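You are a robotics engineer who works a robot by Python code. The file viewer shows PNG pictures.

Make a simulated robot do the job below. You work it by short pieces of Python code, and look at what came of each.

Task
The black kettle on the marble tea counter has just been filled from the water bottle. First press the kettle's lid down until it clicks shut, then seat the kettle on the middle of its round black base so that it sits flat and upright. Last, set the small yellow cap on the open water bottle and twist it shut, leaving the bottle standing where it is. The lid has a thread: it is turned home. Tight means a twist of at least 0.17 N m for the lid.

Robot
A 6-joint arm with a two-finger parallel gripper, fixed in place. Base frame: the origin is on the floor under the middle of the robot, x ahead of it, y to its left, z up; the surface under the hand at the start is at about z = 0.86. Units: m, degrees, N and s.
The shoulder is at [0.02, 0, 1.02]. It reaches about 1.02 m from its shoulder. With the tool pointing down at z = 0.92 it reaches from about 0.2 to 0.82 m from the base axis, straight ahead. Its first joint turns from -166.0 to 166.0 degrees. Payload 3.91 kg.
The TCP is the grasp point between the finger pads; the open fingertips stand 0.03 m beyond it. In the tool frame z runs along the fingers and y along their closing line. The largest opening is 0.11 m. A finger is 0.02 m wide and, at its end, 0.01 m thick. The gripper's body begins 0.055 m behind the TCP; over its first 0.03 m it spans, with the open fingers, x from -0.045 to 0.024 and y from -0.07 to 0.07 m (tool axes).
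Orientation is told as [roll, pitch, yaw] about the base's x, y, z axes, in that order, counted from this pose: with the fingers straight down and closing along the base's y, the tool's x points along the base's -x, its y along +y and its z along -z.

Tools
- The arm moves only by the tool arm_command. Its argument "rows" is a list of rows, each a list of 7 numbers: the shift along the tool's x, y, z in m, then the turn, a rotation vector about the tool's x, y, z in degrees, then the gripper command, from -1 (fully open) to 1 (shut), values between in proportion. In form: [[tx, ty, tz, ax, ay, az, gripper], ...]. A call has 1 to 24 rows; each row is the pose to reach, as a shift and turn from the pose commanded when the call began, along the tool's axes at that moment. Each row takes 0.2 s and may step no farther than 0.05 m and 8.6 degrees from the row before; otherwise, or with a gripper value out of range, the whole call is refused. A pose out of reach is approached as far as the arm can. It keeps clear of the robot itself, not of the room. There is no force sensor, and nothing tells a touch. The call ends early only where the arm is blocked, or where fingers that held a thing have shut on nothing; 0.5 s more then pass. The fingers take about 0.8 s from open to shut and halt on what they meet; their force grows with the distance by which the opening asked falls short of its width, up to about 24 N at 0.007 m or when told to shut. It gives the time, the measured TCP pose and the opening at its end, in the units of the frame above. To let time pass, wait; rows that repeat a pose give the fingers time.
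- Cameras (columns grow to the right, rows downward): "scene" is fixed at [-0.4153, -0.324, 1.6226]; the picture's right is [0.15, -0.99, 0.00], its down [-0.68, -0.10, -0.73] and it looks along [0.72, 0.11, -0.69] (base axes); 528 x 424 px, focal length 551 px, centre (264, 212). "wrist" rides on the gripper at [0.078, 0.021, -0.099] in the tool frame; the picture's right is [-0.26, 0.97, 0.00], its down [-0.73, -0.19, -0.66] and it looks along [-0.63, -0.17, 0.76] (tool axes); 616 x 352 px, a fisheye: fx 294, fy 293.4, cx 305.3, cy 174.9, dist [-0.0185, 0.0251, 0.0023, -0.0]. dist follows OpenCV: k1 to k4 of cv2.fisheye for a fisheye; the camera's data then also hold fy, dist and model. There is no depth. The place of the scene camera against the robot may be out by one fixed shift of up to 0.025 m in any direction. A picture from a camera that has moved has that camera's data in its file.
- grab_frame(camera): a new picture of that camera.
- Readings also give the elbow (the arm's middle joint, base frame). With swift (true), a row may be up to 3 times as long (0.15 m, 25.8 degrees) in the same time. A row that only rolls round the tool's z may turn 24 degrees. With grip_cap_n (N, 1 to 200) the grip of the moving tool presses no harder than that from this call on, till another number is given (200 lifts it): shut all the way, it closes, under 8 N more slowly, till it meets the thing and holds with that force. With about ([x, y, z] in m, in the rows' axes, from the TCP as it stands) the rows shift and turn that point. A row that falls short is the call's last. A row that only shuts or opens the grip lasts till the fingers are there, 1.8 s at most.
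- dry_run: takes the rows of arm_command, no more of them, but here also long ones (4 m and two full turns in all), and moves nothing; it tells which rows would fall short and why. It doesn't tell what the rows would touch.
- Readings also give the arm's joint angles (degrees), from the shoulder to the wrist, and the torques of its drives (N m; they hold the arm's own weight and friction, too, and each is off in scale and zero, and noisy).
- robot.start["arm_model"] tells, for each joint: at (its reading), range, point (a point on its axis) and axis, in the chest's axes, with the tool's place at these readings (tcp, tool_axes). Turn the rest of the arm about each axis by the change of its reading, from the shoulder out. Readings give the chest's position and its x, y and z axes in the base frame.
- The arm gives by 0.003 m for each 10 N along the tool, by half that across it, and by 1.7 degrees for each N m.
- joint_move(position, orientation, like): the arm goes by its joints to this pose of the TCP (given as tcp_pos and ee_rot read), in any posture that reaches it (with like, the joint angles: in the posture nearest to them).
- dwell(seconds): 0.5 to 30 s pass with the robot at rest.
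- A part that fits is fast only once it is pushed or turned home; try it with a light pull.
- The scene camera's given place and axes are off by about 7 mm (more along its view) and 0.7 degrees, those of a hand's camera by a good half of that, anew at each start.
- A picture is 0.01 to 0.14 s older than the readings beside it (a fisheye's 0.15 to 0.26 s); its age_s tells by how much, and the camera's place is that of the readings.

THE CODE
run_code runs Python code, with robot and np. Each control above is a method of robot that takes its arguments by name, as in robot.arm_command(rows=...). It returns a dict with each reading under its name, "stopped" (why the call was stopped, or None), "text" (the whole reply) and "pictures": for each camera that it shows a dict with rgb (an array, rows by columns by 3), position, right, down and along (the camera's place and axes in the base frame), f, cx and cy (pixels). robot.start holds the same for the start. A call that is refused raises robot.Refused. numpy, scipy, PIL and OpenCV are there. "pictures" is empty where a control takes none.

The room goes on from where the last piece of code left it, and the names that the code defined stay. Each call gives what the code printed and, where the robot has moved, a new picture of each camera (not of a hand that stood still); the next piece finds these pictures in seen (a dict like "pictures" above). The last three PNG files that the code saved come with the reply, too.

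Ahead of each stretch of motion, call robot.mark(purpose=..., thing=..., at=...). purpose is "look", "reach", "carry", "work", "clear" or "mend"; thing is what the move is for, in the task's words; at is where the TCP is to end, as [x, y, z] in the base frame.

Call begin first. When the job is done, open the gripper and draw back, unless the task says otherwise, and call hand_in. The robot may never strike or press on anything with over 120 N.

Request:
begin()

```text
The code runs in /workdir/runs/start0.
time: 0.0
tcp_pos: [0.0632, -0.3643, 1.2828]
ee_rot: [-0.1, 0.0, 0.0]
width: 0.1099
joint angles: [83.1, -0.4, 0.0, 79.2, -0.1, 101.1, -83.1]
joint torques: [0.22, -8.54, -0.2, -10.12, -0.05, -0.08, 0.02]
elbow: [0.014, 0.0332, 1.4382]
chest position: [-0.0001, 0.0004, 1.0204]
chest axes: [[1.0, 0.0004, 0.0], [-0.0004, 1.0, 0.0], [0.0, 0.0, 1.0]]
at 0 s; pictures: scene, wrist
```

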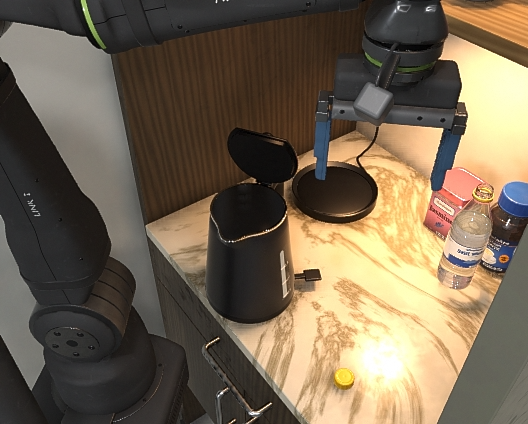

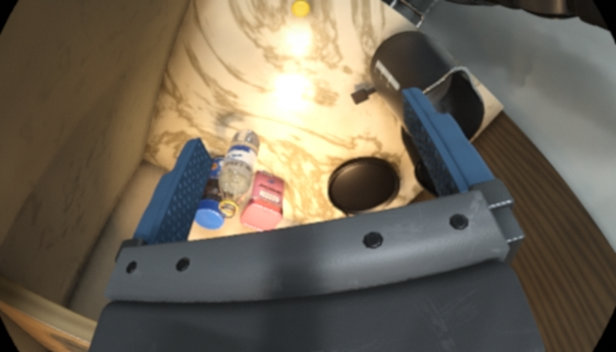

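```python
import numpy as np, cv2
from PIL import Image
s=robot.start
for k,v in s.items():
    if k!='pictures': print(k, v)
for c,p in s['pictures'].items():
    print(c,{k:v for k,v in p.items() if k!='rgb'})
def save(img,name,sc=1,box=None):
    if box is not None: img=img[box[1]:box[3],box[0]:box[2]]
    Image.fromarray(cv2.resize(img,None,fx=sc,fy=sc,interpolation=cv2.INTER_CUBIC)).save(name)
save(s['pictures']['scene']['rgb'],'a.png',2.5)
save(s['pictures']['wrist']['rgb'],'b.png',2.5)
print([m for m in dir(robot) if not m.startswith('_')])
```

```text
stopped None
text time: 0.0
tcp_pos: [0.0632, -0.3643, 1.2828]
ee_rot: [-0.1, 0.0, 0.0]
width: 0.1099
joint angles: [83.1, -0.4, 0.0, 79.2, -0.1, 101.1, -83.1]
joint torques: [0.22, -8.54, -0.2, -10.12, -0.05, -0.08, 0.02]
elbow: [0.014, 0.0332, 1.4382]
chest position: [-0.0001, 0.0004, 1.0204]
chest axes: [[1.0, 0.0004, 0.0], [-0.0004, 1.0, 0.0], [0.0, 0.0, 1.0]]
time 0.0
tcp_pos [0.0632, -0.3643, 1.2828]
ee_rot [-0.1, 0.0, 0.0]
width 0.1099
joint angles [83.1, -0.4, 0.0, 79.2, -0.1, 101.1, -83.1]
joint torques [0.22, -8.54, -0.2, -10.12, -0.05, -0.08, 0.02]
elbow [0.014, 0.0332, 1.4382]
chest position [-0.0001, 0.0004, 1.0204]
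chest axes [[1.0, 0.0004, 0.0], [-0.0004, 1.0, 0.0], [0.0, 0.0, 1.0]]
arm_model {'at': [83.08, -0.39, 0.0, 79.19, -0.06, 101.09, -83.1], 'range': [[-164.0, 164.0], [-84.0, 118.0], [0.0, 0.0], [2.0, 152.0], [-164.0, 164.0], [-115.0, 115.0], [-172.0, 172.0]], 'point': [[0.02, 0.0, -0.17], [0.02, 0.0, 0.0], [0.0199, 0.0008, 0.126], [0.016, 0.0326, 0.4198], [0.0319, -0.0978, 0.4152], [0.064, -0.3627, 0.4681], [0.0639, -0.3629, 0.3981]], 'axis': [[0.0, 0.0, -1.0], [0.9927, 0.1204, 0.0], [0.0, 0.0, 0.0], [0.9927, 0.1204, 0.0], [0.1181, -0.9738, 0.1943], [0.9927, 0.1202, -0.001], [-0.0008, -0.0021, -1.0]], 'slides': [False, False, False, False, False, False, False], 'tcp': [0.0638, -0.3631, 0.2631], 'tool_axes': [[-1.0, -0.0001, 0.0008], [-0.0001, 1.0, -0.0021], [-0.0008, -0.0021, -1.0]]}
scene {'position': array([-0.4153, -0.324 ,  1.6226]), 'right': array([ 0.1506, -0.9886,  0.    ]), 'down': array([-0.6776, -0.1032, -0.7281]), 'along': array([ 0.7198,  0.1097, -0.6854]), 'f': 550.7, 'cx': 264.0, 'cy': 212.0, 'age_s': 0.079}
wrist {'position': array([-0.0133, -0.3412,  1.3823]), 'right': array([ 2.585e-01,  9.660e-01, -9.000e-04]), 'down': array([ 0.7297, -0.1946,  0.6554]), 'along': array([ 0.633 , -0.17  , -0.7553]), 'f': 294.0, 'cx': 305.3, 'cy': 174.9, 'fy': 293.4, 'dist': array([-0.0185,  0.0251,  0.0023, -0.    ]), 'model': 'fisheye', 'age_s': 0.181}
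['Refused', 'start']
at 0 s; pictures: a.png, b.png
```

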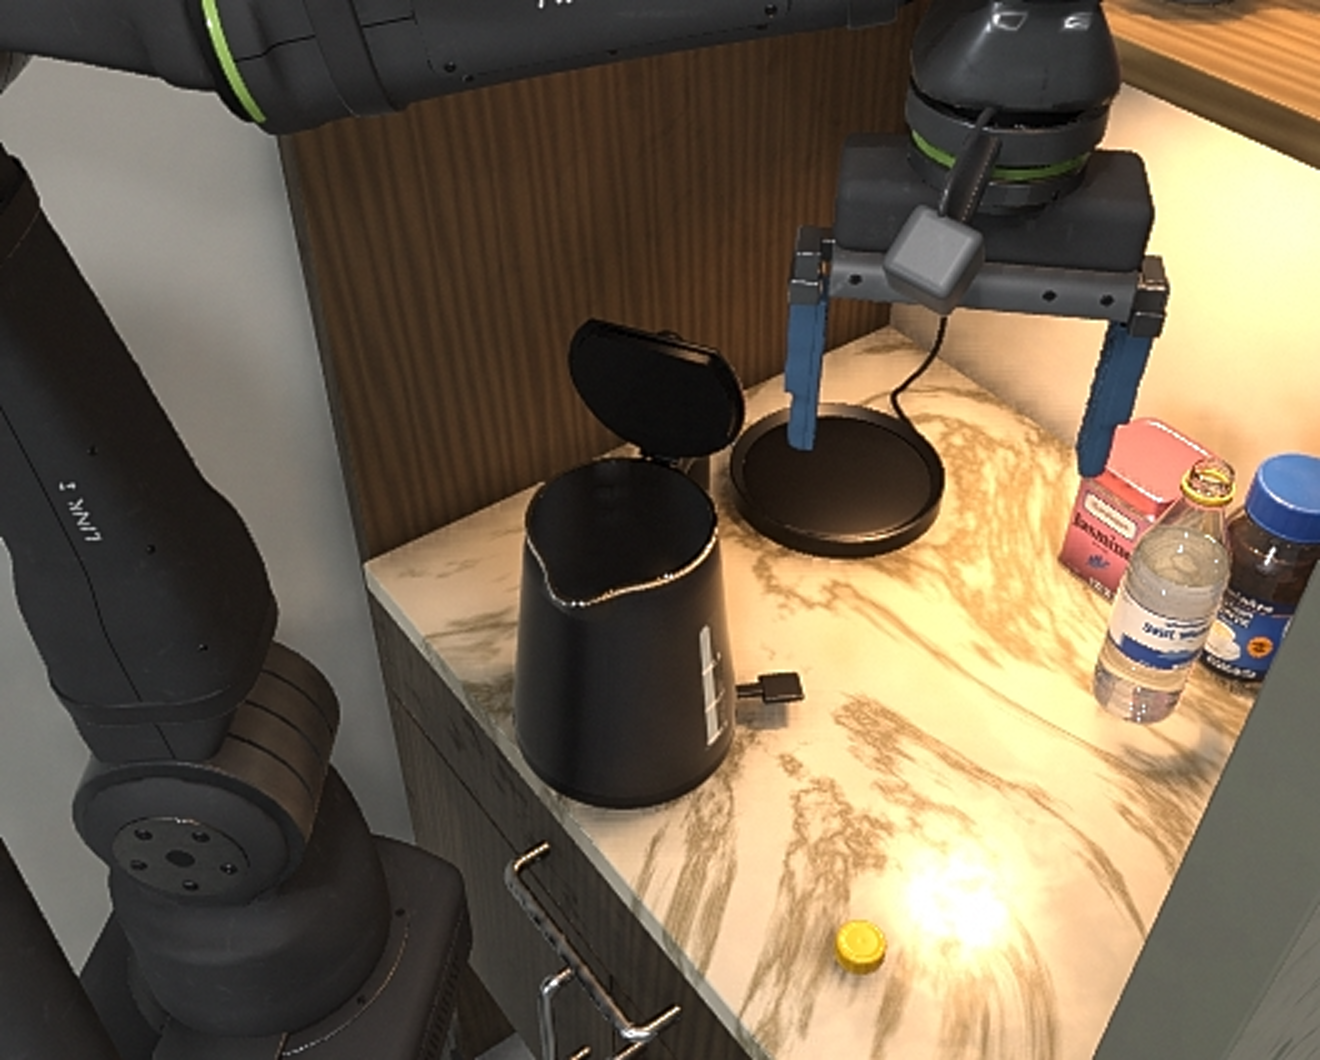

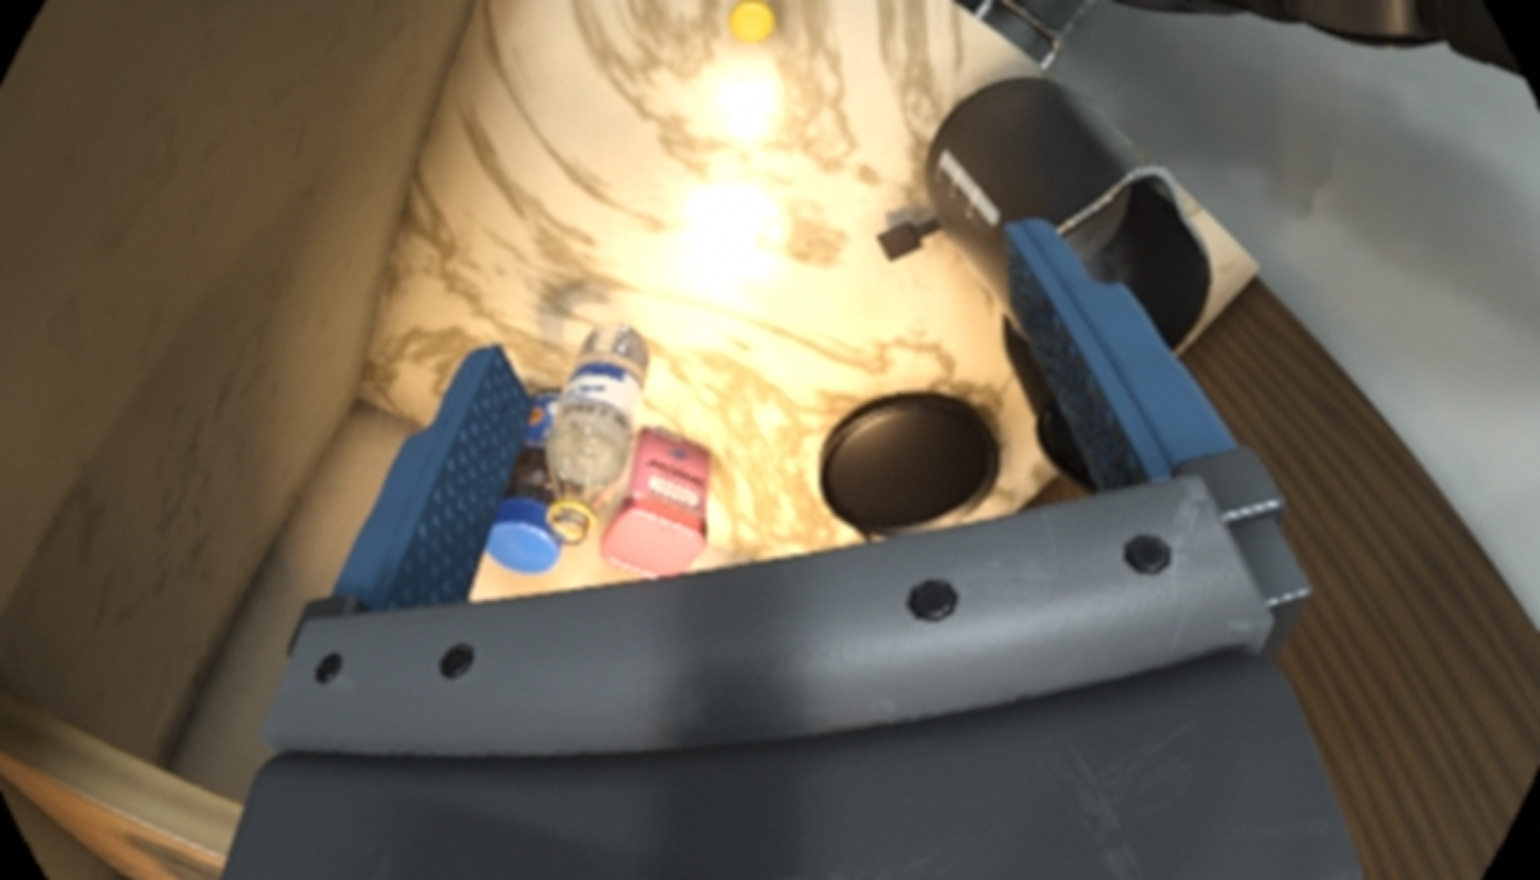

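```python
from scipy.spatial.transform import Rotation as Rot
from scipy.optimize import least_squares
np.set_printoptions(precision=4,suppress=True)
def grab(cam,n=6):
    ps=[robot.grab_frame(camera=cam)['pictures'][cam] for i in range(n)]
    p=dict(ps[-1]); p['rgbf']=np.mean([q['rgb'].astype(float) for q in ps],0); p['rgb']=p['rgbf'].round().astype(np.uint8); return p
def axes(p): return np.array([p['right'],p['down'],p['along']],float)
def ray(p,u,v):
    if p.get('model')=='fisheye':
        x=(u-p['cx'])/p['f']; y=(v-p['cy'])/p['fy']; td=np.hypot(x,y); k=p['dist']; t=td
        for i in range(20):
            t-= (t*(1+k[0]*t**2+k[1]*t**4+k[2]*t**6+k[3]*t**8)-td)/(1+3*k[0]*t**2+5*k[1]*t**4+7*k[2]*t**6)
        d=np.array([np.sin(t)*x/max(td,1e-9),np.sin(t)*y/max(td,1e-9),np.cos(t)])
    else:
        d=np.array([(u-p['cx'])/p['f'],(v-p['cy'])/p['f'],1.]); d/=np.linalg.norm(d)
    return np.array(p['position'],float), d@axes(p)
def proj(p,X):
    X=np.atleast_2d(X); c=(X-p['position'])@axes(p).T
    if p.get('model')=='fisheye':
        r=np.hypot(c[:,0],c[:,1]); t=np.arctan2(r,c[:,2]); k=p['dist']; td=t*(1+k[0]*t**2+k[1]*t**4+k[2]*t**6+k[3]*t**8)
        return np.c_[p['cx']+p['f']*td*c[:,0]/r, p['cy']+p['fy']*td*c[:,1]/r]
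    return np.c_[p['cx']+p['f']*c[:,0]/c[:,2], p['cy']+p['f']*c[:,1]/c[:,2]]
def onz(p,u,v,z):
    o,d=ray(p,u,v); return o+d*(z-o[2])/d[2]
def tri(*obs):
    A=np.zeros((3,3));b=np.zeros(3);R=[]
    for p,u,v in obs:
        o,d=ray(p,u,v); M=np.eye(3)-np.outer(d,d); A+=M;b+=M@o;R.append((o,M))
    X=np.linalg.solve(A,b); return X,[round(float(np.linalg.norm(M@(X-o))),4) for o,M in R]
def view(p,name,box,sc,gamma=1,curves=(),grid=10):
    img=p.get('rgbf',p['rgb']).astype(np.float32)[box[1]:box[3],box[0]:box[2]]
    img=cv2.resize(img,None,fx=sc,fy=sc,interpolation=cv2.INTER_CUBIC).clip(0,255)
    img=np.ascontiguousarray((255*(img/255)**gamma).astype(np.uint8))
    T=lambda u,v:(int(round((u-box[0]+.5)*sc-.5)),int(round((v-box[1]+.5)*sc-.5)))
    for u in range((box[0]//grid+1)*grid,box[2],grid):
        x=T(u,0)[0]; cv2.line(img,(x,0),(x,8),(0,255,255),1); cv2.putText(img,str(u),(x-12,20),0,.38,(0,255,255),1)
        for v in range((box[1]//grid+1)*grid,box[3],grid): cv2.circle(img,T(u,v),1,(0,255,255),-1)
    for v in range((box[1]//grid+1)*grid,box[3],grid):
        y=T(0,v)[1]; cv2.putText(img,str(v),(0,y+4),0,.38,(0,255,255),1)
    cols=[(255,0,0),(0,255,0),(255,0,255),(0,128,255),(255,255,0)]
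    for i,c in enumerate(curves):
        for u,v in proj(p,c):
            if np.isfinite(u) and abs(u)<5000 and abs(v)<5000: cv2.circle(img,T(u,v),1,cols[i%5],-1)
    Image.fromarray(img).save(name)
S0=grab('scene');W0=grab('wrist')
view(S0,'a.png',(190,115,340,335),5,0.5)
view(W0,'b.png',(320,10,520,220),5,0.5)
view(S0,'c.png',(400,155,528,305),7,1)
print(tri((S0,344,376),(W0,300.5,8)))
print(tri((S0,484,190),(W0,228,210)))
print(tri((S0,312.5,274),(W0,359.5,96)))
print(tri((S0,146,226),(W0,503,108)))
print(tri((S0,335,189),(W0,363.5,186)))
```

```text
(array([ 0.062 , -0.376 ,  0.8254]), [0.0051, 0.0051])
(array([ 0.3401, -0.5878,  1.0126]), [0.0036, 0.0036])
(array([ 0.2687, -0.3063,  0.8259]), [0.0064, 0.0064])
(array([0.3557, 0.046 , 0.8269]), [0.0115, 0.0115])
(array([ 0.5482, -0.3345,  0.8036]), [0.0068, 0.0068])
at 0 s; pictures: a.png, b.png, c.png
```

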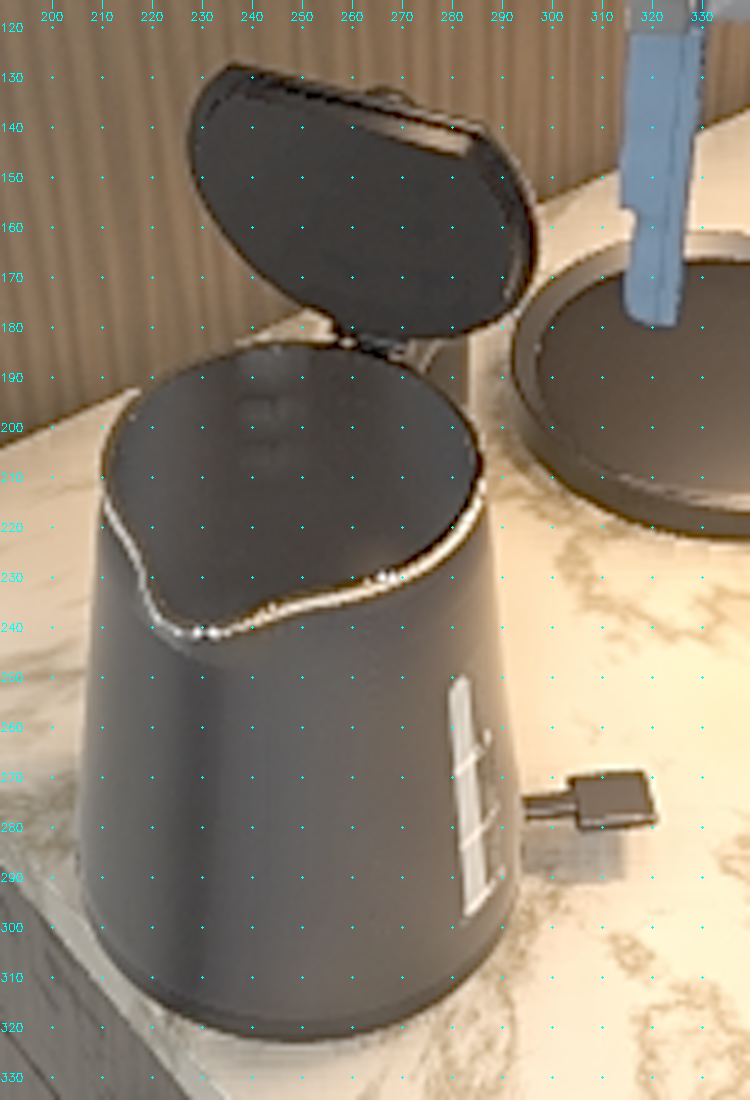

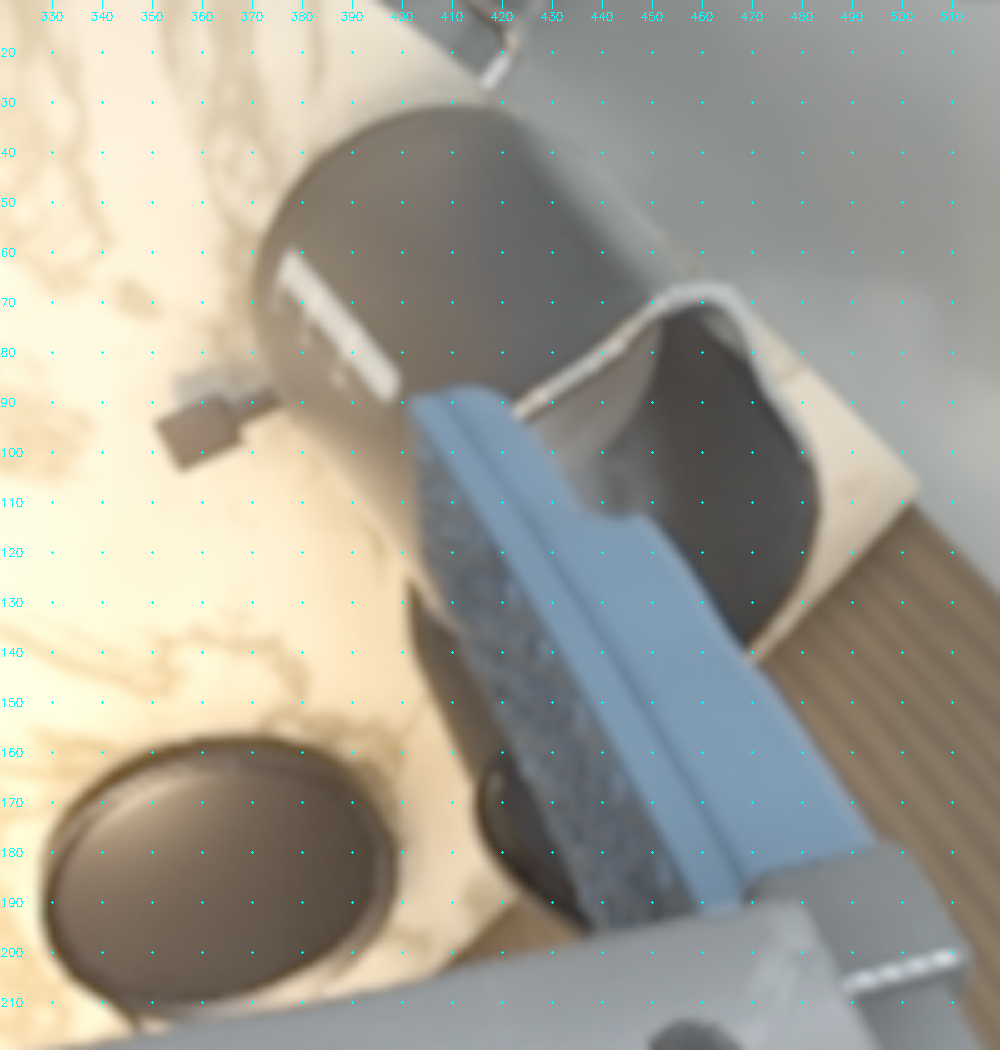

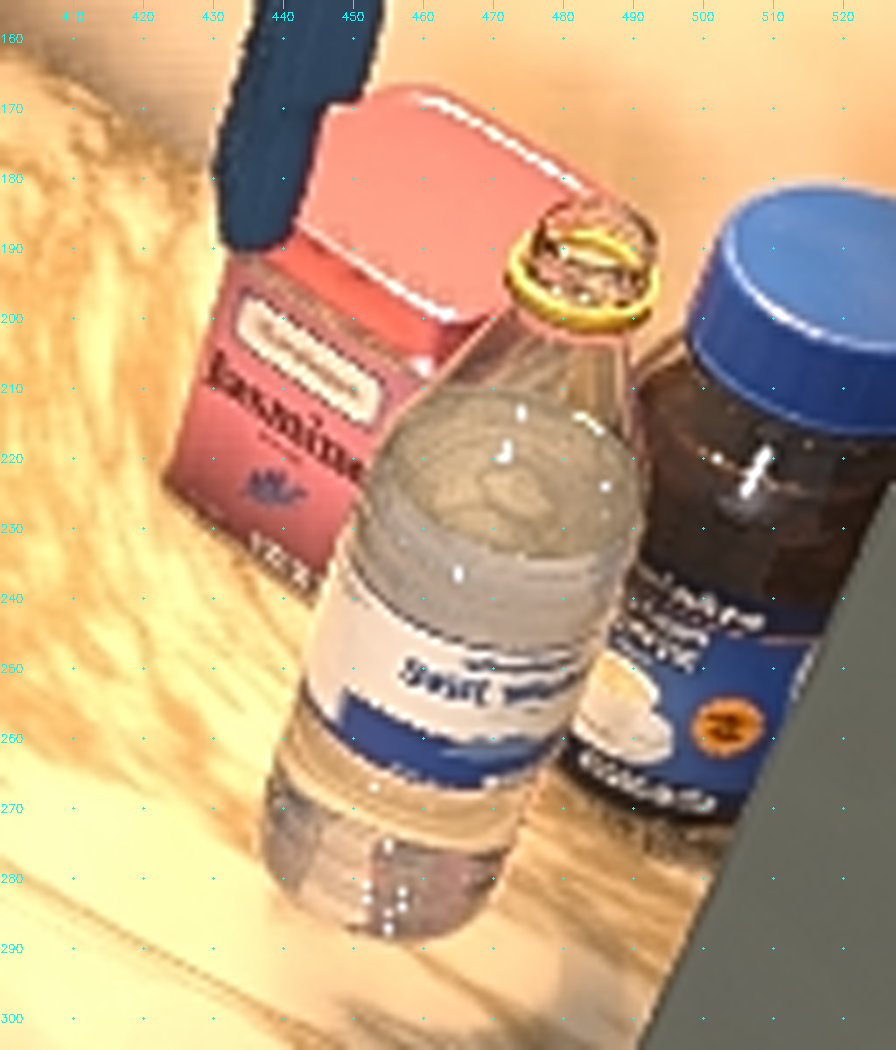

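```python
def Rtool(e): return Rot.from_euler('xyz',e,degrees=True).as_matrix()@np.diag([-1.,1,-1])
def ortho(p,z,x0=-0.1,x1=0.8,y0=-0.85,y1=0.1,res=0.001):
    xs=np.arange(x1,x0,-res); ys=np.arange(y1,y0,-res)
    X,Y=np.meshgrid(xs,ys,indexing='ij')
    uv=proj(p,np.c_[X.ravel(),Y.ravel(),np.full(X.size,z)]).astype(np.float32)
    return cv2.remap(p['rgb'],uv[:,0].reshape(X.shape),uv[:,1].reshape(X.shape),cv2.INTER_CUBIC)
def gridimg(img,x1=0.8,y1=0.1,res=0.001,st=0.1):
    img=img.copy()
    for x in np.arange(-1,1.01,st):
        r=int(round((x1-x)/res)); cv2.line(img,(0,r),(img.shape[1],r),(0,200,200),1); cv2.putText(img,'x%.2f'%x,(0,r-2),0,.45,(0,255,0),1)
    for y in np.arange(-1,1.01,st):
        c=int(round((y1-y)/res)); cv2.line(img,(c,0),(c,img.shape[0]),(0,200,200),1); cv2.putText(img,'y%.2f'%y,(c+2,12),0,.45,(0,255,0),1)
    return img
save(gridimg(ortho(S0,.86)),'a.png'); save(gridimg(ortho(W0,.86)),'b.png')
T=np.array(s['tcp_pos']);R=Rtool(s['ee_rot'])
def fingers(T,R,w):
    P=[]
    for sg in(-1,1):
        for x in(-.01,.01):
            for y in (w/2,w/2+.01):
                for z in np.linspace(-.055,.03,30): P.append([x,sg*y,z])
    return T+np.array(P)@R.T
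view(S0,'c.png',(300,40,480,200),6,.7,[fingers(T,R,.11),[W0['position']]])
```

```text
at 0 s; pictures: a.png, b.png, c.png
```

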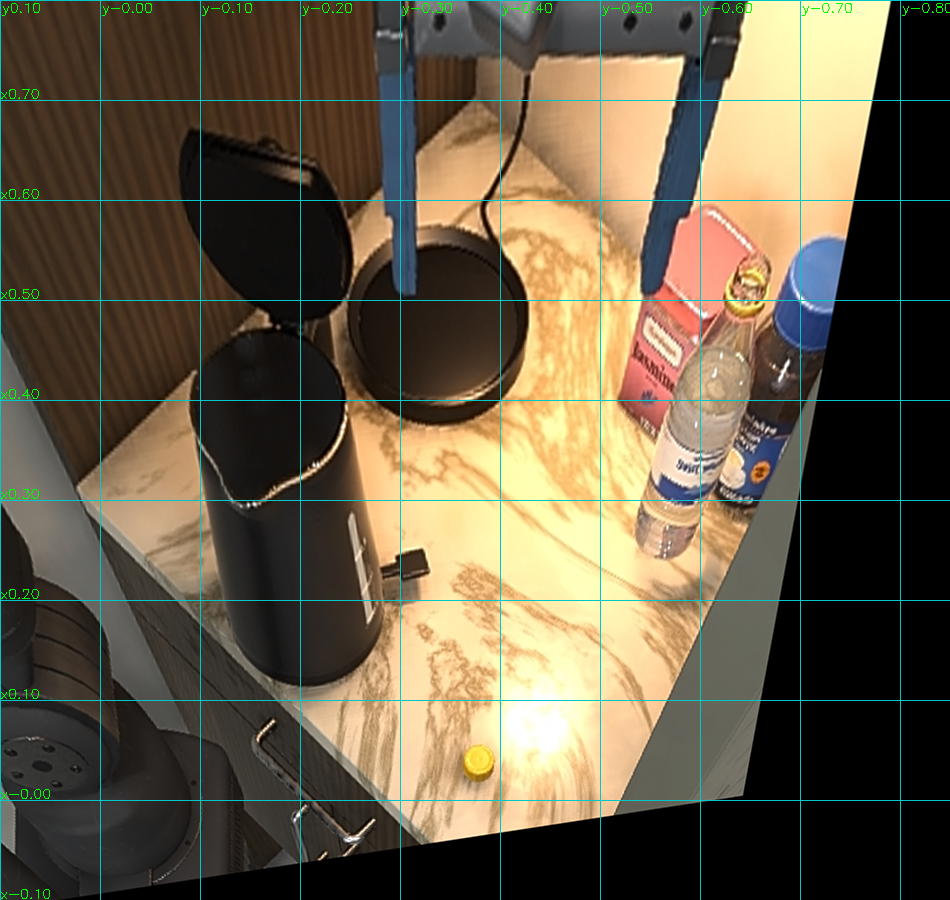

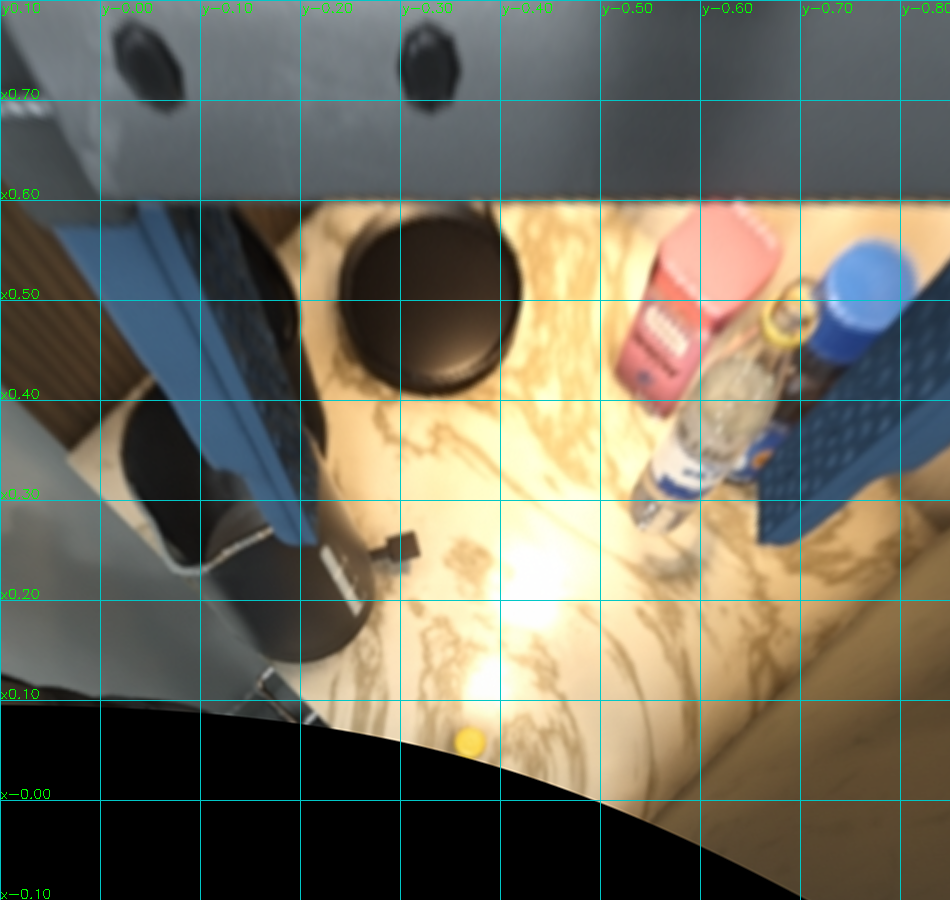

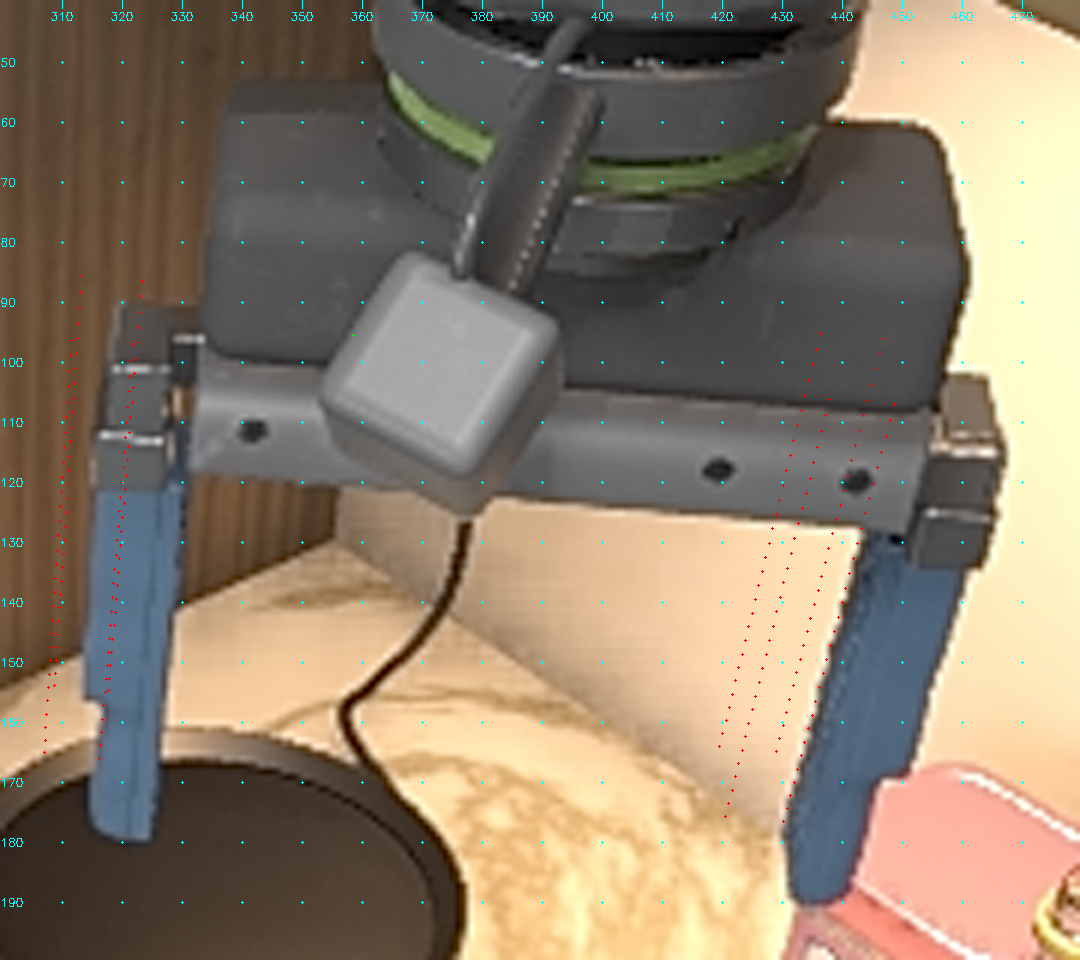

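```python
view(W0,'a.png',(100,120,260,310),5,.8,[fingers(T,R,.11)])
view(W0,'b.png',(350,70,540,260),5,.8,[fingers(T,R,.11)])
def patch(p,c,z,half,res=0.001):
    g=np.arange(-half,half+res/2,res); X,Y=np.meshgrid(c[0]+g,c[1]+g,indexing='ij')
    uv=proj(p,np.c_[X.ravel(),Y.ravel(),np.full(X.size,z)]).astype(np.float32)
    im=p.get('rgbf',p['rgb']).astype(np.float32)
    a=cv2.remap(im,uv[:,0].reshape(X.shape),uv[:,1].reshape(X.shape),cv2.INTER_CUBIC)
    l=np.log(a[...,2].clip(0,255)+10)
    return cv2.GaussianBlur(l,(0,0),1.5)-cv2.GaussianBlur(l,(0,0),10), a
def match(p,q,c,z,half=.03,srch=.035):
    a,ca=patch(p,c,z,half); b,cb=patch(q,c,z,half+srch)
    if ca[...,0].min()<110: return None
    r=cv2.matchTemplate(b,a,cv2.TM_CCOEFF_NORMED); i,j=np.unravel_index(r.argmax(),r.shape)
    if min(i,j)==0 or max(i,j)==r.shape[0]-1: return None
    di=.5*(r[i-1,j]-r[i+1,j])/(r[i-1,j]-2*r[i,j]+r[i+1,j]); dj=.5*(r[i,j-1]-r[i,j+1])/(r[i,j-1]-2*r[i,j]+r[i,j+1])
    return np.array([i+di,j+dj])*.001-srch, r.max()
M0=[]
for x in np.arange(0.05,.6,.035):
    for y in np.arange(-.62,-.2,.035):
        m=match(S0,W0,(x,y),.86)
        if m and m[1]>.68: print(round(x,3),round(y,3),m); M0.append((x,y,m))
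```

```text
0.05 -0.48 (array([0.0249, 0.009 ]), np.float32(0.78113115))
0.085 -0.515 (array([0.0196, 0.0062]), np.float32(0.8429903))
0.085 -0.34 (array([0.0235, 0.0084]), np.float32(0.88758725))
0.085 -0.305 (array([0.0252, 0.0084]), np.float32(0.8901491))
0.085 -0.27 (array([0.0285, 0.0076]), np.float32(0.7398944))
0.12 -0.515 (array([0.0229, 0.0072]), np.float32(0.9216677))
0.12 -0.375 (array([0.0242, 0.0085]), np.float32(0.72691023))
0.12 -0.34 (array([0.0238, 0.0081]), np.float32(0.91798884))
0.12 -0.305 (array([0.0245, 0.0078]), np.float32(0.81512135))
0.155 -0.515 (array([0.0237, 0.0071]), np.float32(0.8899164))
0.155 -0.48 (array([0.0239, 0.0066]), np.float32(0.71784633))
0.155 -0.41 (array([0.024, 0.009]), np.float32(0.7587583))
0.155 -0.375 (array([0.0246, 0.0088]), np.float32(0.90909445))
0.155 -0.34 (array([0.0242, 0.0079]), np.float32(0.9488633))
0.19 -0.55 (array([0.0251, 0.007 ]), np.float32(0.9160671))
0.19 -0.515 (array([0.0238, 0.0054]), np.float32(0.87539256))
0.19 -0.375 (array([0.0251, 0.0089]), np.float32(0.78071374))
0.225 -0.55 (array([0.0242, 0.0053]), np.float32(0.7959914))
0.225 -0.515 (array([0.024 , 0.0053]), np.float32(0.91084677))
0.225 -0.48 (array([0.0281, 0.0109]), np.float32(0.8627713))
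0.225 -0.445 (array([0.0282, 0.0117]), np.float32(0.68536127))
0.225 -0.41 (array([0.0258, 0.0095]), np.float32(0.7707115))
0.225 -0.375 (array([0.0254, 0.0081]), np.float32(0.879409))
0.26 -0.48 (array([0.028 , 0.0093]), np.float32(0.88834727))
0.26 -0.445 (array([0.0278, 0.0092]), np.float32(0.9280463))
0.26 -0.41 (array([0.0232, 0.0037]), np.float32(0.8178516))
0.26 -0.375 (array([0.0243, 0.0077]), np.float32(0.80293626))
0.295 -0.48 (array([0.0268, 0.0071]), np.float32(0.9301255))
0.295 -0.445 (array([0.0258, 0.0064]), np.float32(0.93609345))
0.295 -0.41 (array([0.0271, 0.0078]), np.float32(0.9449176))
0.295 -0.375 (array([0.0274, 0.0076]), np.float32(0.9010569))
0.295 -0.34 (array([0.0263, 0.0071]), np.float32(0.9305762))
0.295 -0.305 (array([0.0261, 0.0078]), np.float32(0.84456265))
0.33 -0.515 (array([0.0264, 0.0057]), np.float32(0.79514056))
0.33 -0.48 (array([0.0266, 0.0063]), np.float32(0.8952209))
0.33 -0.445 (array([0.0272, 0.0061]), np.float32(0.91453385))
0.33 -0.41 (array([0.0283, 0.0077]), np.float32(0.8912688))
0.33 -0.375 (array([0.0271, 0.0071]), np.float32(0.8873258))
0.33 -0.34 (array([0.0269, 0.0073]), np.float32(0.9221212))
0.33 -0.305 (array([0.0272, 0.0077]), np.float32(0.93025404))
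0.365 -0.48 (array([0.0274, 0.0059]), np.float32(0.88958246))
0.365 -0.445 (array([0.0277, 0.0062]), np.float32(0.92361045))
0.4 -0.48 (array([0.0284, 0.0059]), np.float32(0.85481644))
0.435 -0.48 (array([0.0286, 0.0052]), np.float32(0.8314108))
0.47 -0.48 (array([0.0296, 0.0052]), np.float32(0.8814058))
0.505 -0.48 (array([0.0312, 0.0053]), np.float32(0.87328476))
at 0 s; pictures: a.png, b.png
```

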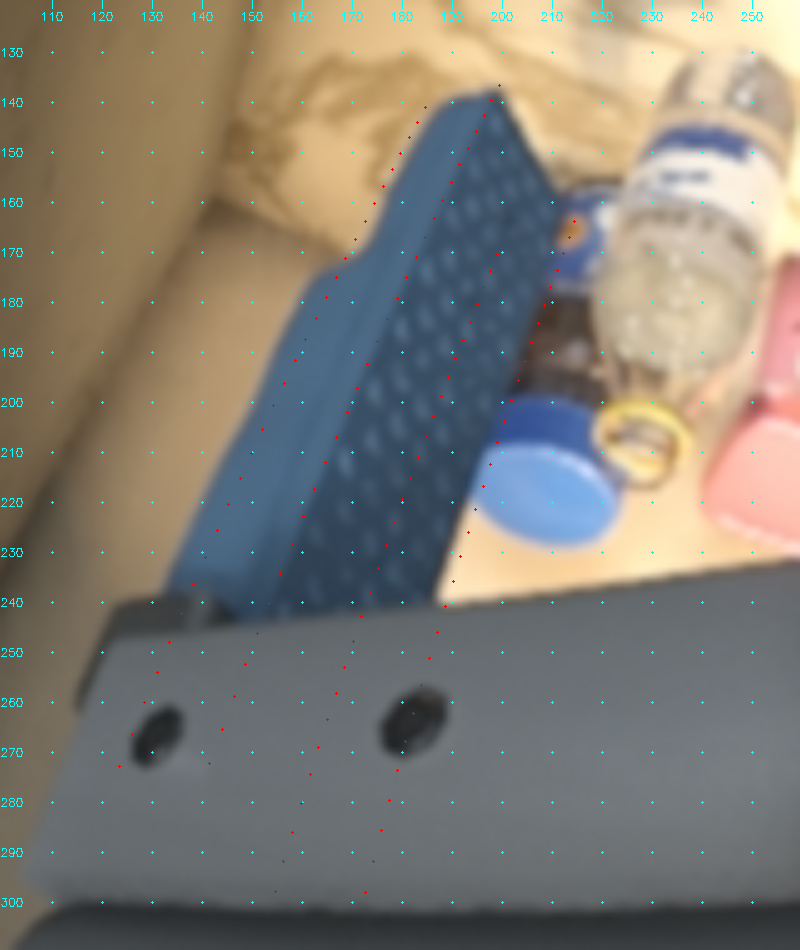

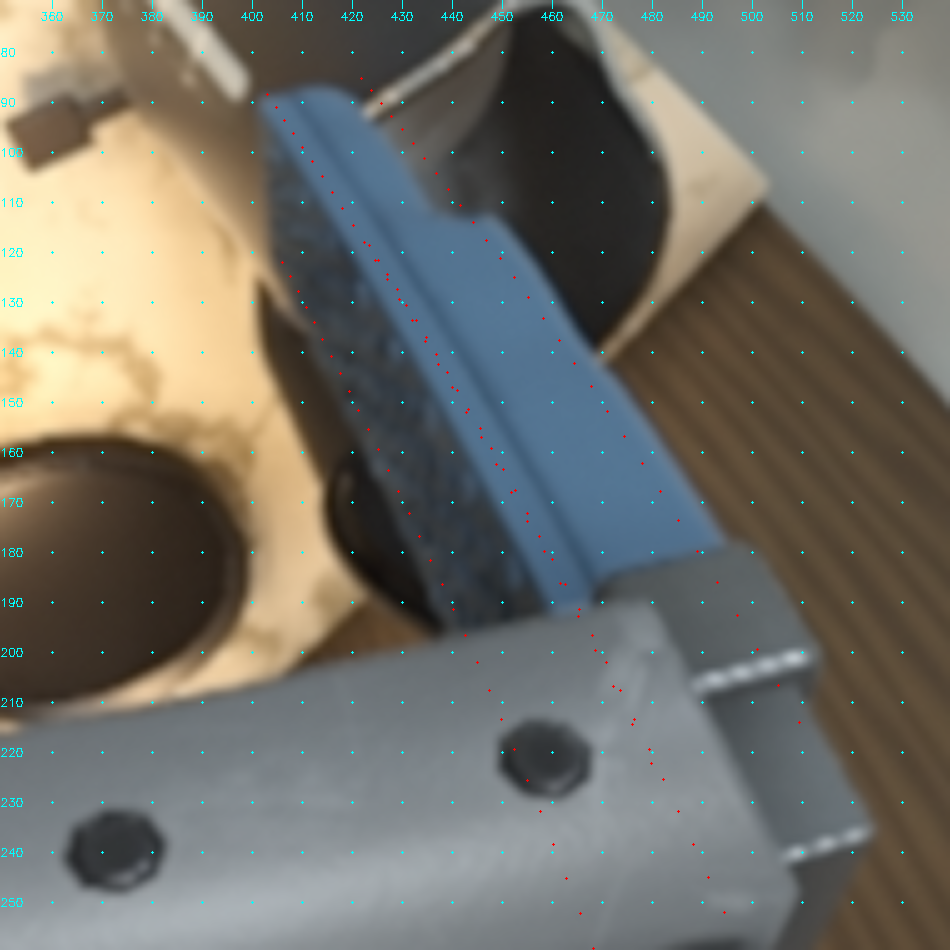

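```python
W0['T']=T;W0['R']=R
# nominal mount
Cw_t=R.T@(W0['position']-T); Aw_t=axes(W0)@R
print(Cw_t,Aw_t)
PAR=np.zeros(13); PAR[12]=.86
def cor(p,par=None):
    par=PAR if par is None else par
    q=dict(p)
    if p.get('model')=='fisheye':
        A=axes(p); q['position']=p['position']+par[6:9]@A; A2=Rot.from_rotvec(par[9:12]).as_matrix()@A
    else:
        A=axes(p); q['position']=p['position']+par[0:3]; A2=Rot.from_rotvec(par[3:6]).as_matrix()@A
    q['right'],q['down'],q['along']=A2; return q
PM=[] # plane matches (p,uv,q,uv)
for x,y,m in M0:
    if m[1]>.8: PM.append((S0,proj(S0,[x,y,.86])[0],W0,proj(W0,[x+m[0][0],y+m[0][1],.86])[0]))
KP=[(S0,T+R@[.01,.055,.03],(325,180),1),(S0,T+R@[.01,-.055,.03],(431.5,190.3),1),
    (W0,T+R@[.01,.055,.03],(401,89),1.5),(W0,T+R@[.01,-.055,.03],(199,137),1.5),(W0,T+R@[-.01,-.055,.03],(212.5,162),2)]
T0=T.copy();R0=R.copy()
def res(x):
    par=x[:13]; r=[]
    cache={}
    def C(p):
        if id(p) not in cache: cache[id(p)]=cor(p,par)
        return cache[id(p)]
    for p,a,q,b in PM:
        X=onz(C(p),*a,par[12]); r+=list((proj(C(q),X)[0]-b)/.6)
    for p,X,uv,sg in KP: r+=list((proj(C(p),X)[0]-uv)/sg)
    xs,a,b,c=x[13:17]
    for y,w,sc in [(-b,(131,266.7),(442.5,119.8)),(-a,(182,264),(419.4,118)),(a,(372.7,239.8),None),(b,(458.6,221.3),(341.7,111.3))]:
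        X=T0+R0@[xs,y,c]; r+=list((proj(C(W0),X)[0]-w)/1.)
        if sc: r+=list((proj(C(S0),X)[0]-sc)/.6)
    r+=list(par[0:3]/.015)+list(par[3:6]/.009)+list(par[6:9]/.003)+list(par[9:12]/.006)+[(par[12]-.86)/.006,(xs-.024)/.002]
    return np.array(r)
X0=np.r_[PAR,.024,.028,.05,-.065]
o=least_squares(res,X0,loss='soft_l1',x_scale=.01); X0=o.x; PAR=o.x[:13]; print(o.x, o.cost, np.sqrt(np.diag(np.linalg.inv(o.jac.T@o.jac)))); print(res(o.x)[-38:])
S=cor(S0);W=cor(W0)
print('cap',tri((S,344,376),(W,300.5,8)))
print('ring',tri((S,483,194.3),(W,228,208)))
print('switch',tri((S,312.5,274),(W,359.5,96)))
print('corner',tri((S,146,226),(W,503,107)))
print('spout',tri((S,228,241),(W,462,67)))
```

```text
[ 0.0765  0.0229 -0.0995] [[-0.2585  0.966  -0.0008]
 [-0.7297 -0.1957 -0.6551]
 [-0.633  -0.1687  0.7556]]
[ 0.0135  0.0112 -0.001  -0.0098 -0.0021  0.0029  0.0005  0.0003 -0.0015
 -0.0004 -0.0031  0.0031  0.8624  0.0226  0.0249  0.0454 -0.0626] 21.80953729926353 [0.0042 0.0024 0.0035 0.0047 0.0043 0.0031 0.0006 0.0009 0.0013 0.0049
 0.0042 0.0031 0.0044 0.001  0.0004 0.0006 0.0011]
[-0.3492 -0.3762 -0.3403 -0.3249 -0.359   0.0116 -0.2132 -0.577   0.5322
  0.5853 -0.2667  0.4857 -0.0359  0.1175  0.1625  0.2843  0.0249 -0.0853
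  0.0447 -0.2229 -0.1045 -0.2437  0.1802  0.3043  0.9027  0.7474 -0.0674
 -1.0891 -0.2331  0.3212  0.1688  0.1127 -0.5037 -0.0658 -0.5246  0.5154
  0.3981 -0.7097]
cap (array([ 0.0548, -0.3675,  0.8765]), [0.0004, 0.0004])
ring (array([ 0.294 , -0.5546,  1.0604]), [0.0009, 0.0009])
switch (array([ 0.2367, -0.3031,  0.8912]), [0.0004, 0.0004])
corner (array([0.3383, 0.0349, 0.8609]), [0.0014, 0.0014])
spout (array([ 0.1338, -0.1799,  1.0598]), [0.0017, 0.0017])
at 0 s; pictures: none, as the robot has not moved
```

```python
def circ(c,r,n=120): 
    a=np.linspace(0,2*np.pi,n,endpoint=False); return np.c_[c[0]+r*np.cos(a),c[1]+r*np.sin(a),np.full(n,c[2])]
def fitcirc(obs,z0,fixz=False,r=None):
    P=np.array([onz(p,u,v,z0) for p,u,v in obs]); c=P.mean(0)
    def f(x):
        z=z0 if fixz else x[2]; rr=x[3] if r is None else r
        return [np.linalg.norm(onz(p,u,v,z)[:2]-x[:2])-rr for p,u,v in obs]+[1e-4*(x[2]-z0),1e-5*(x[3]-(r or .05))]
    o=least_squares(f,[c[0],c[1],z0,r or .05]); return o.x,np.abs(o.fun).max()
rimS=[(210,208),(212,199),(220,190.5),(230,186),(240,183.5),(250,182.7),(275,190),(283,198),(286.3,207),(285.5,215),(280,223),(270,230)]
rimW=[(483.5,110),(482.5,100),(482,121),(478,131),(470,141),(423,91)]
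print('rim',fitcirc([(S,*a) for a in rimS]+[(W,*a) for a in rimW],1.05))
botS=[(212,307),(220,314.5),(230,320),(240,322.5),(250,323),(260,322),(270,319),(280,312.5),(288,304)]
botW=[(370,67),(372,57),(380,44.5),(390,36),(400,32),(410,30.5),(372,80)]
print('bot',fitcirc([(S,*a) for a in botS]+[(W,*a) for a in botW],.865),fitcirc([(S,*a) for a in botS]+[(W,*a) for a in botW],.865,True))
view(S,'a.png',(280,140,400,235),8,.5)
view(S,'b.png',(400,0,528,100),7,.8)
view(W,'c.png',(0,130,200,352),4,.6)
for nm,p,uv in [('corner L front',S,(146,226)),('corner back',S,(356,130)),('edge',S,(303,423)),('back R',W,(142,160)),('right wall',W,(190,5)),('backwall',S,(420,171))]: print(nm,onz(p,*uv,PAR[12]))
```

```text
rim (array([ 0.2137, -0.1956,  1.053 ,  0.0597]), np.float64(0.0021166943040296163))
bot (array([ 0.2111, -0.1959,  0.8653,  0.0764]), np.float64(0.0007818094374691387)) (array([ 0.2112, -0.1959,  0.865 ,  0.0764]), np.float64(0.0007980111187254196))
corner L front [0.3353 0.033  0.8624]
corner back [ 0.7362 -0.3674  0.8624]
edge [-0.0214 -0.314   0.8624]
back R [ 0.2711 -0.8398  0.8624]
right wall [-0.013  -0.5514  0.8624]
backwall [ 0.5975 -0.5123  0.8624]
at 0 s; pictures: a.png, b.png, c.png
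```

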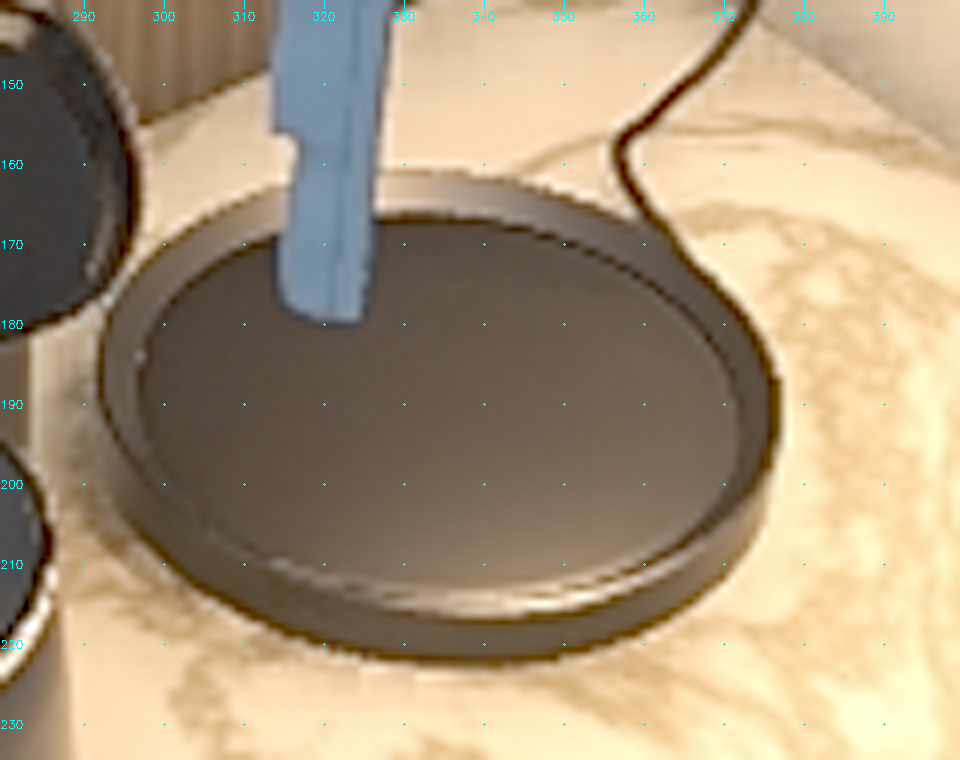

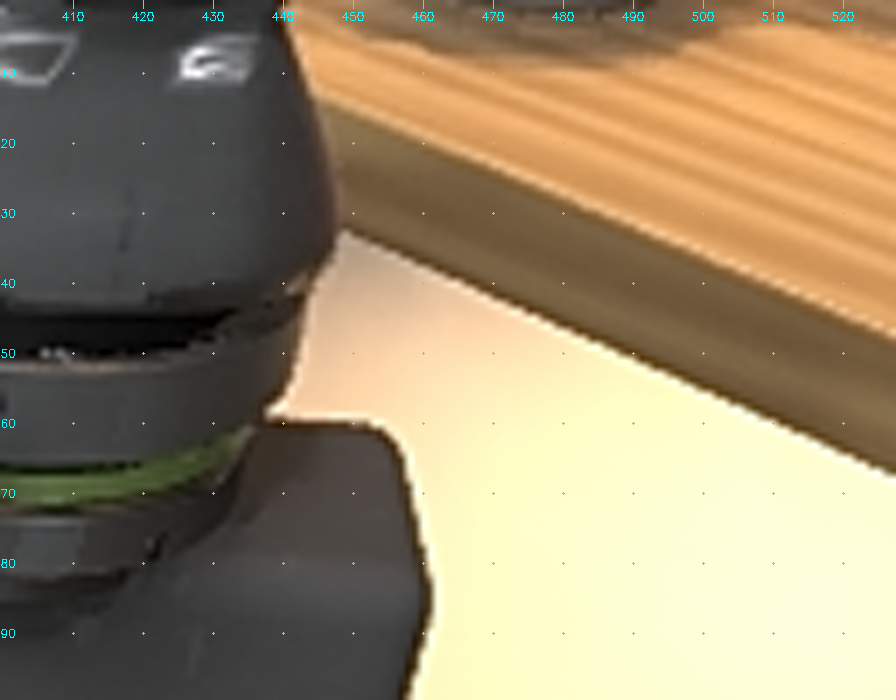

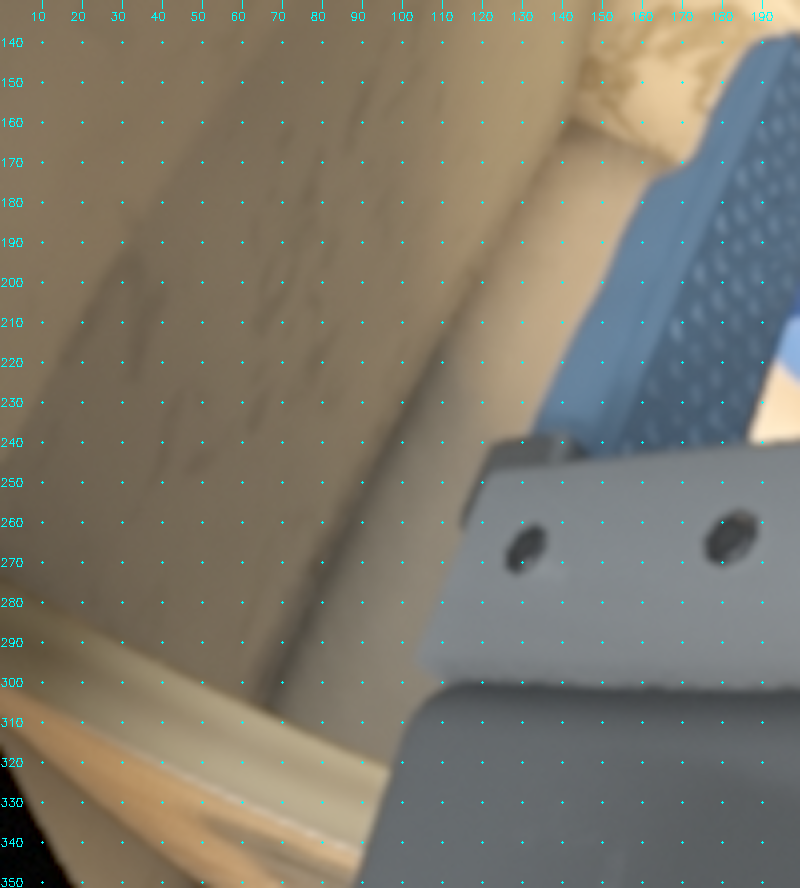

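```python
U=np.array([1,-1,0])/2**.5; V=np.array([1,1,0])/2**.5; Z=np.array([0,0,1.])
def line_v(obs):
    A=[];b=[]
    for p,u,v in obs:
        o,d=ray(p,u,v); n=np.array([-d[2],d@U]); n/=np.linalg.norm(n); A.append(n); b.append(n@[o@U,o[2]])
    x=np.linalg.lstsq(np.array(A),np.array(b),rcond=None)[0]; return x,np.array(A)@x-b
print('shelf bottom',line_v([(S,450,33),(S,527,67),(W,10,279),(W,60,305),(W,95,322)]))
print('shelf top',line_v([(S,450,15),(S,527,48),(W,10,307),(W,60,332),(W,85,342)]))
topS=[(292,186),(294,175.5),(300,169.5),(310,164),(330,160.7),(340,161.3),(350,163.5),(377,190),(373,179),(340,216.8),(350,216.3),(360,213.5),(330,216)]
topW=[(328,190),(333,204),(399,184),(394,197),(385,205)]
print('base top',fitcirc([(S,*a) for a in topS]+[(W,*a) for a in topW],.885),fitcirc([(S,*a) for a in topS],.885,True))
bS=[(300,210.5),(310,216.7),(320,220.3),(330,222),(340,222.3),(350,221.3),(360,218),(370,211)]
bW=[(350,159.5),(360,157),(370,156.5),(380,159),(340,165.5),(390,165)]
print('base bot',fitcirc([(S,*a) for a in bS]+[(W,*a) for a in bW],.863),fitcirc([(S,*a) for a in bS]+[(W,*a) for a in bW],.863,True))
iS=[(296.7,188),(300,177.5),(310,170),(330,166),(340,166.5),(350,169),(360,174),(372,191),(368,182)]
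print('inner',fitcirc([(S,*a) for a in iS],.878,True))
K=np.array([.212,-.196]); 
print('hinge',onz(S,263,184,1.055),onz(S,263,184,1.06))
print('lid corner',tri((S,286,139.5),(W,401.5,125)))
for z in (1.13,1.14,1.15,1.16): print(z,onz(S,236,127.5,z),onz(S,286,139.5,z))
for nm,X in dict(bottle=[.294,-.5546,0],base=[.48,-.33,0],kettle=[.212,-.196,0]).items(): print(nm,np.dot(X,U),np.dot(X,V))
```

```text
shelf bottom (array([0.5006, 1.3276]), array([ 0.0003, -0.0003,  0.0006,  0.0003, -0.0009]))
shelf top (array([0.4973, 1.3492]), array([-0.0001,  0.0001, -0.0001, -0.0002,  0.0004]))
base top (array([ 0.4583, -0.3272,  0.9071,  0.086 ]), np.float64(0.003826872228714445)) (array([ 0.4852, -0.3273,  0.885 ,  0.0898]), np.float64(0.0022098456916056913))
base bot (array([ 0.4938, -0.3271,  0.8582,  0.0873]), np.float64(0.00185973266869785)) (array([ 0.4886, -0.3273,  0.863 ,  0.0866]), np.float64(0.002462923650588436))
inner (array([ 0.4879, -0.3274,  0.878 ,  0.0782]), np.float64(0.0007380215371634302))
hinge [ 0.2706 -0.2104  1.055 ] [ 0.2647 -0.2113  1.06  ]
lid corner (array([ 0.0619, -0.2907,  1.2835]), [0.0264, 0.0264])
1.13 [ 0.3125 -0.1607  1.13  ] [ 0.2925 -0.2426  1.13  ]
1.14 [ 0.2979 -0.1638  1.14  ] [ 0.2783 -0.2441  1.14  ]
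1.15 [ 0.2834 -0.1669  1.15  ] [ 0.2642 -0.2455  1.15  ]
1.16 [ 0.2689 -0.17    1.16  ] [ 0.2501 -0.2469  1.16  ]
bottle 0.6000508145149042 -0.18427202717721428
base 0.5727564927611034 0.1060660171779821
kettle 0.28849956672411137 0.011313708498984764
at 0 s; pictures: none, as the robot has not moved
```

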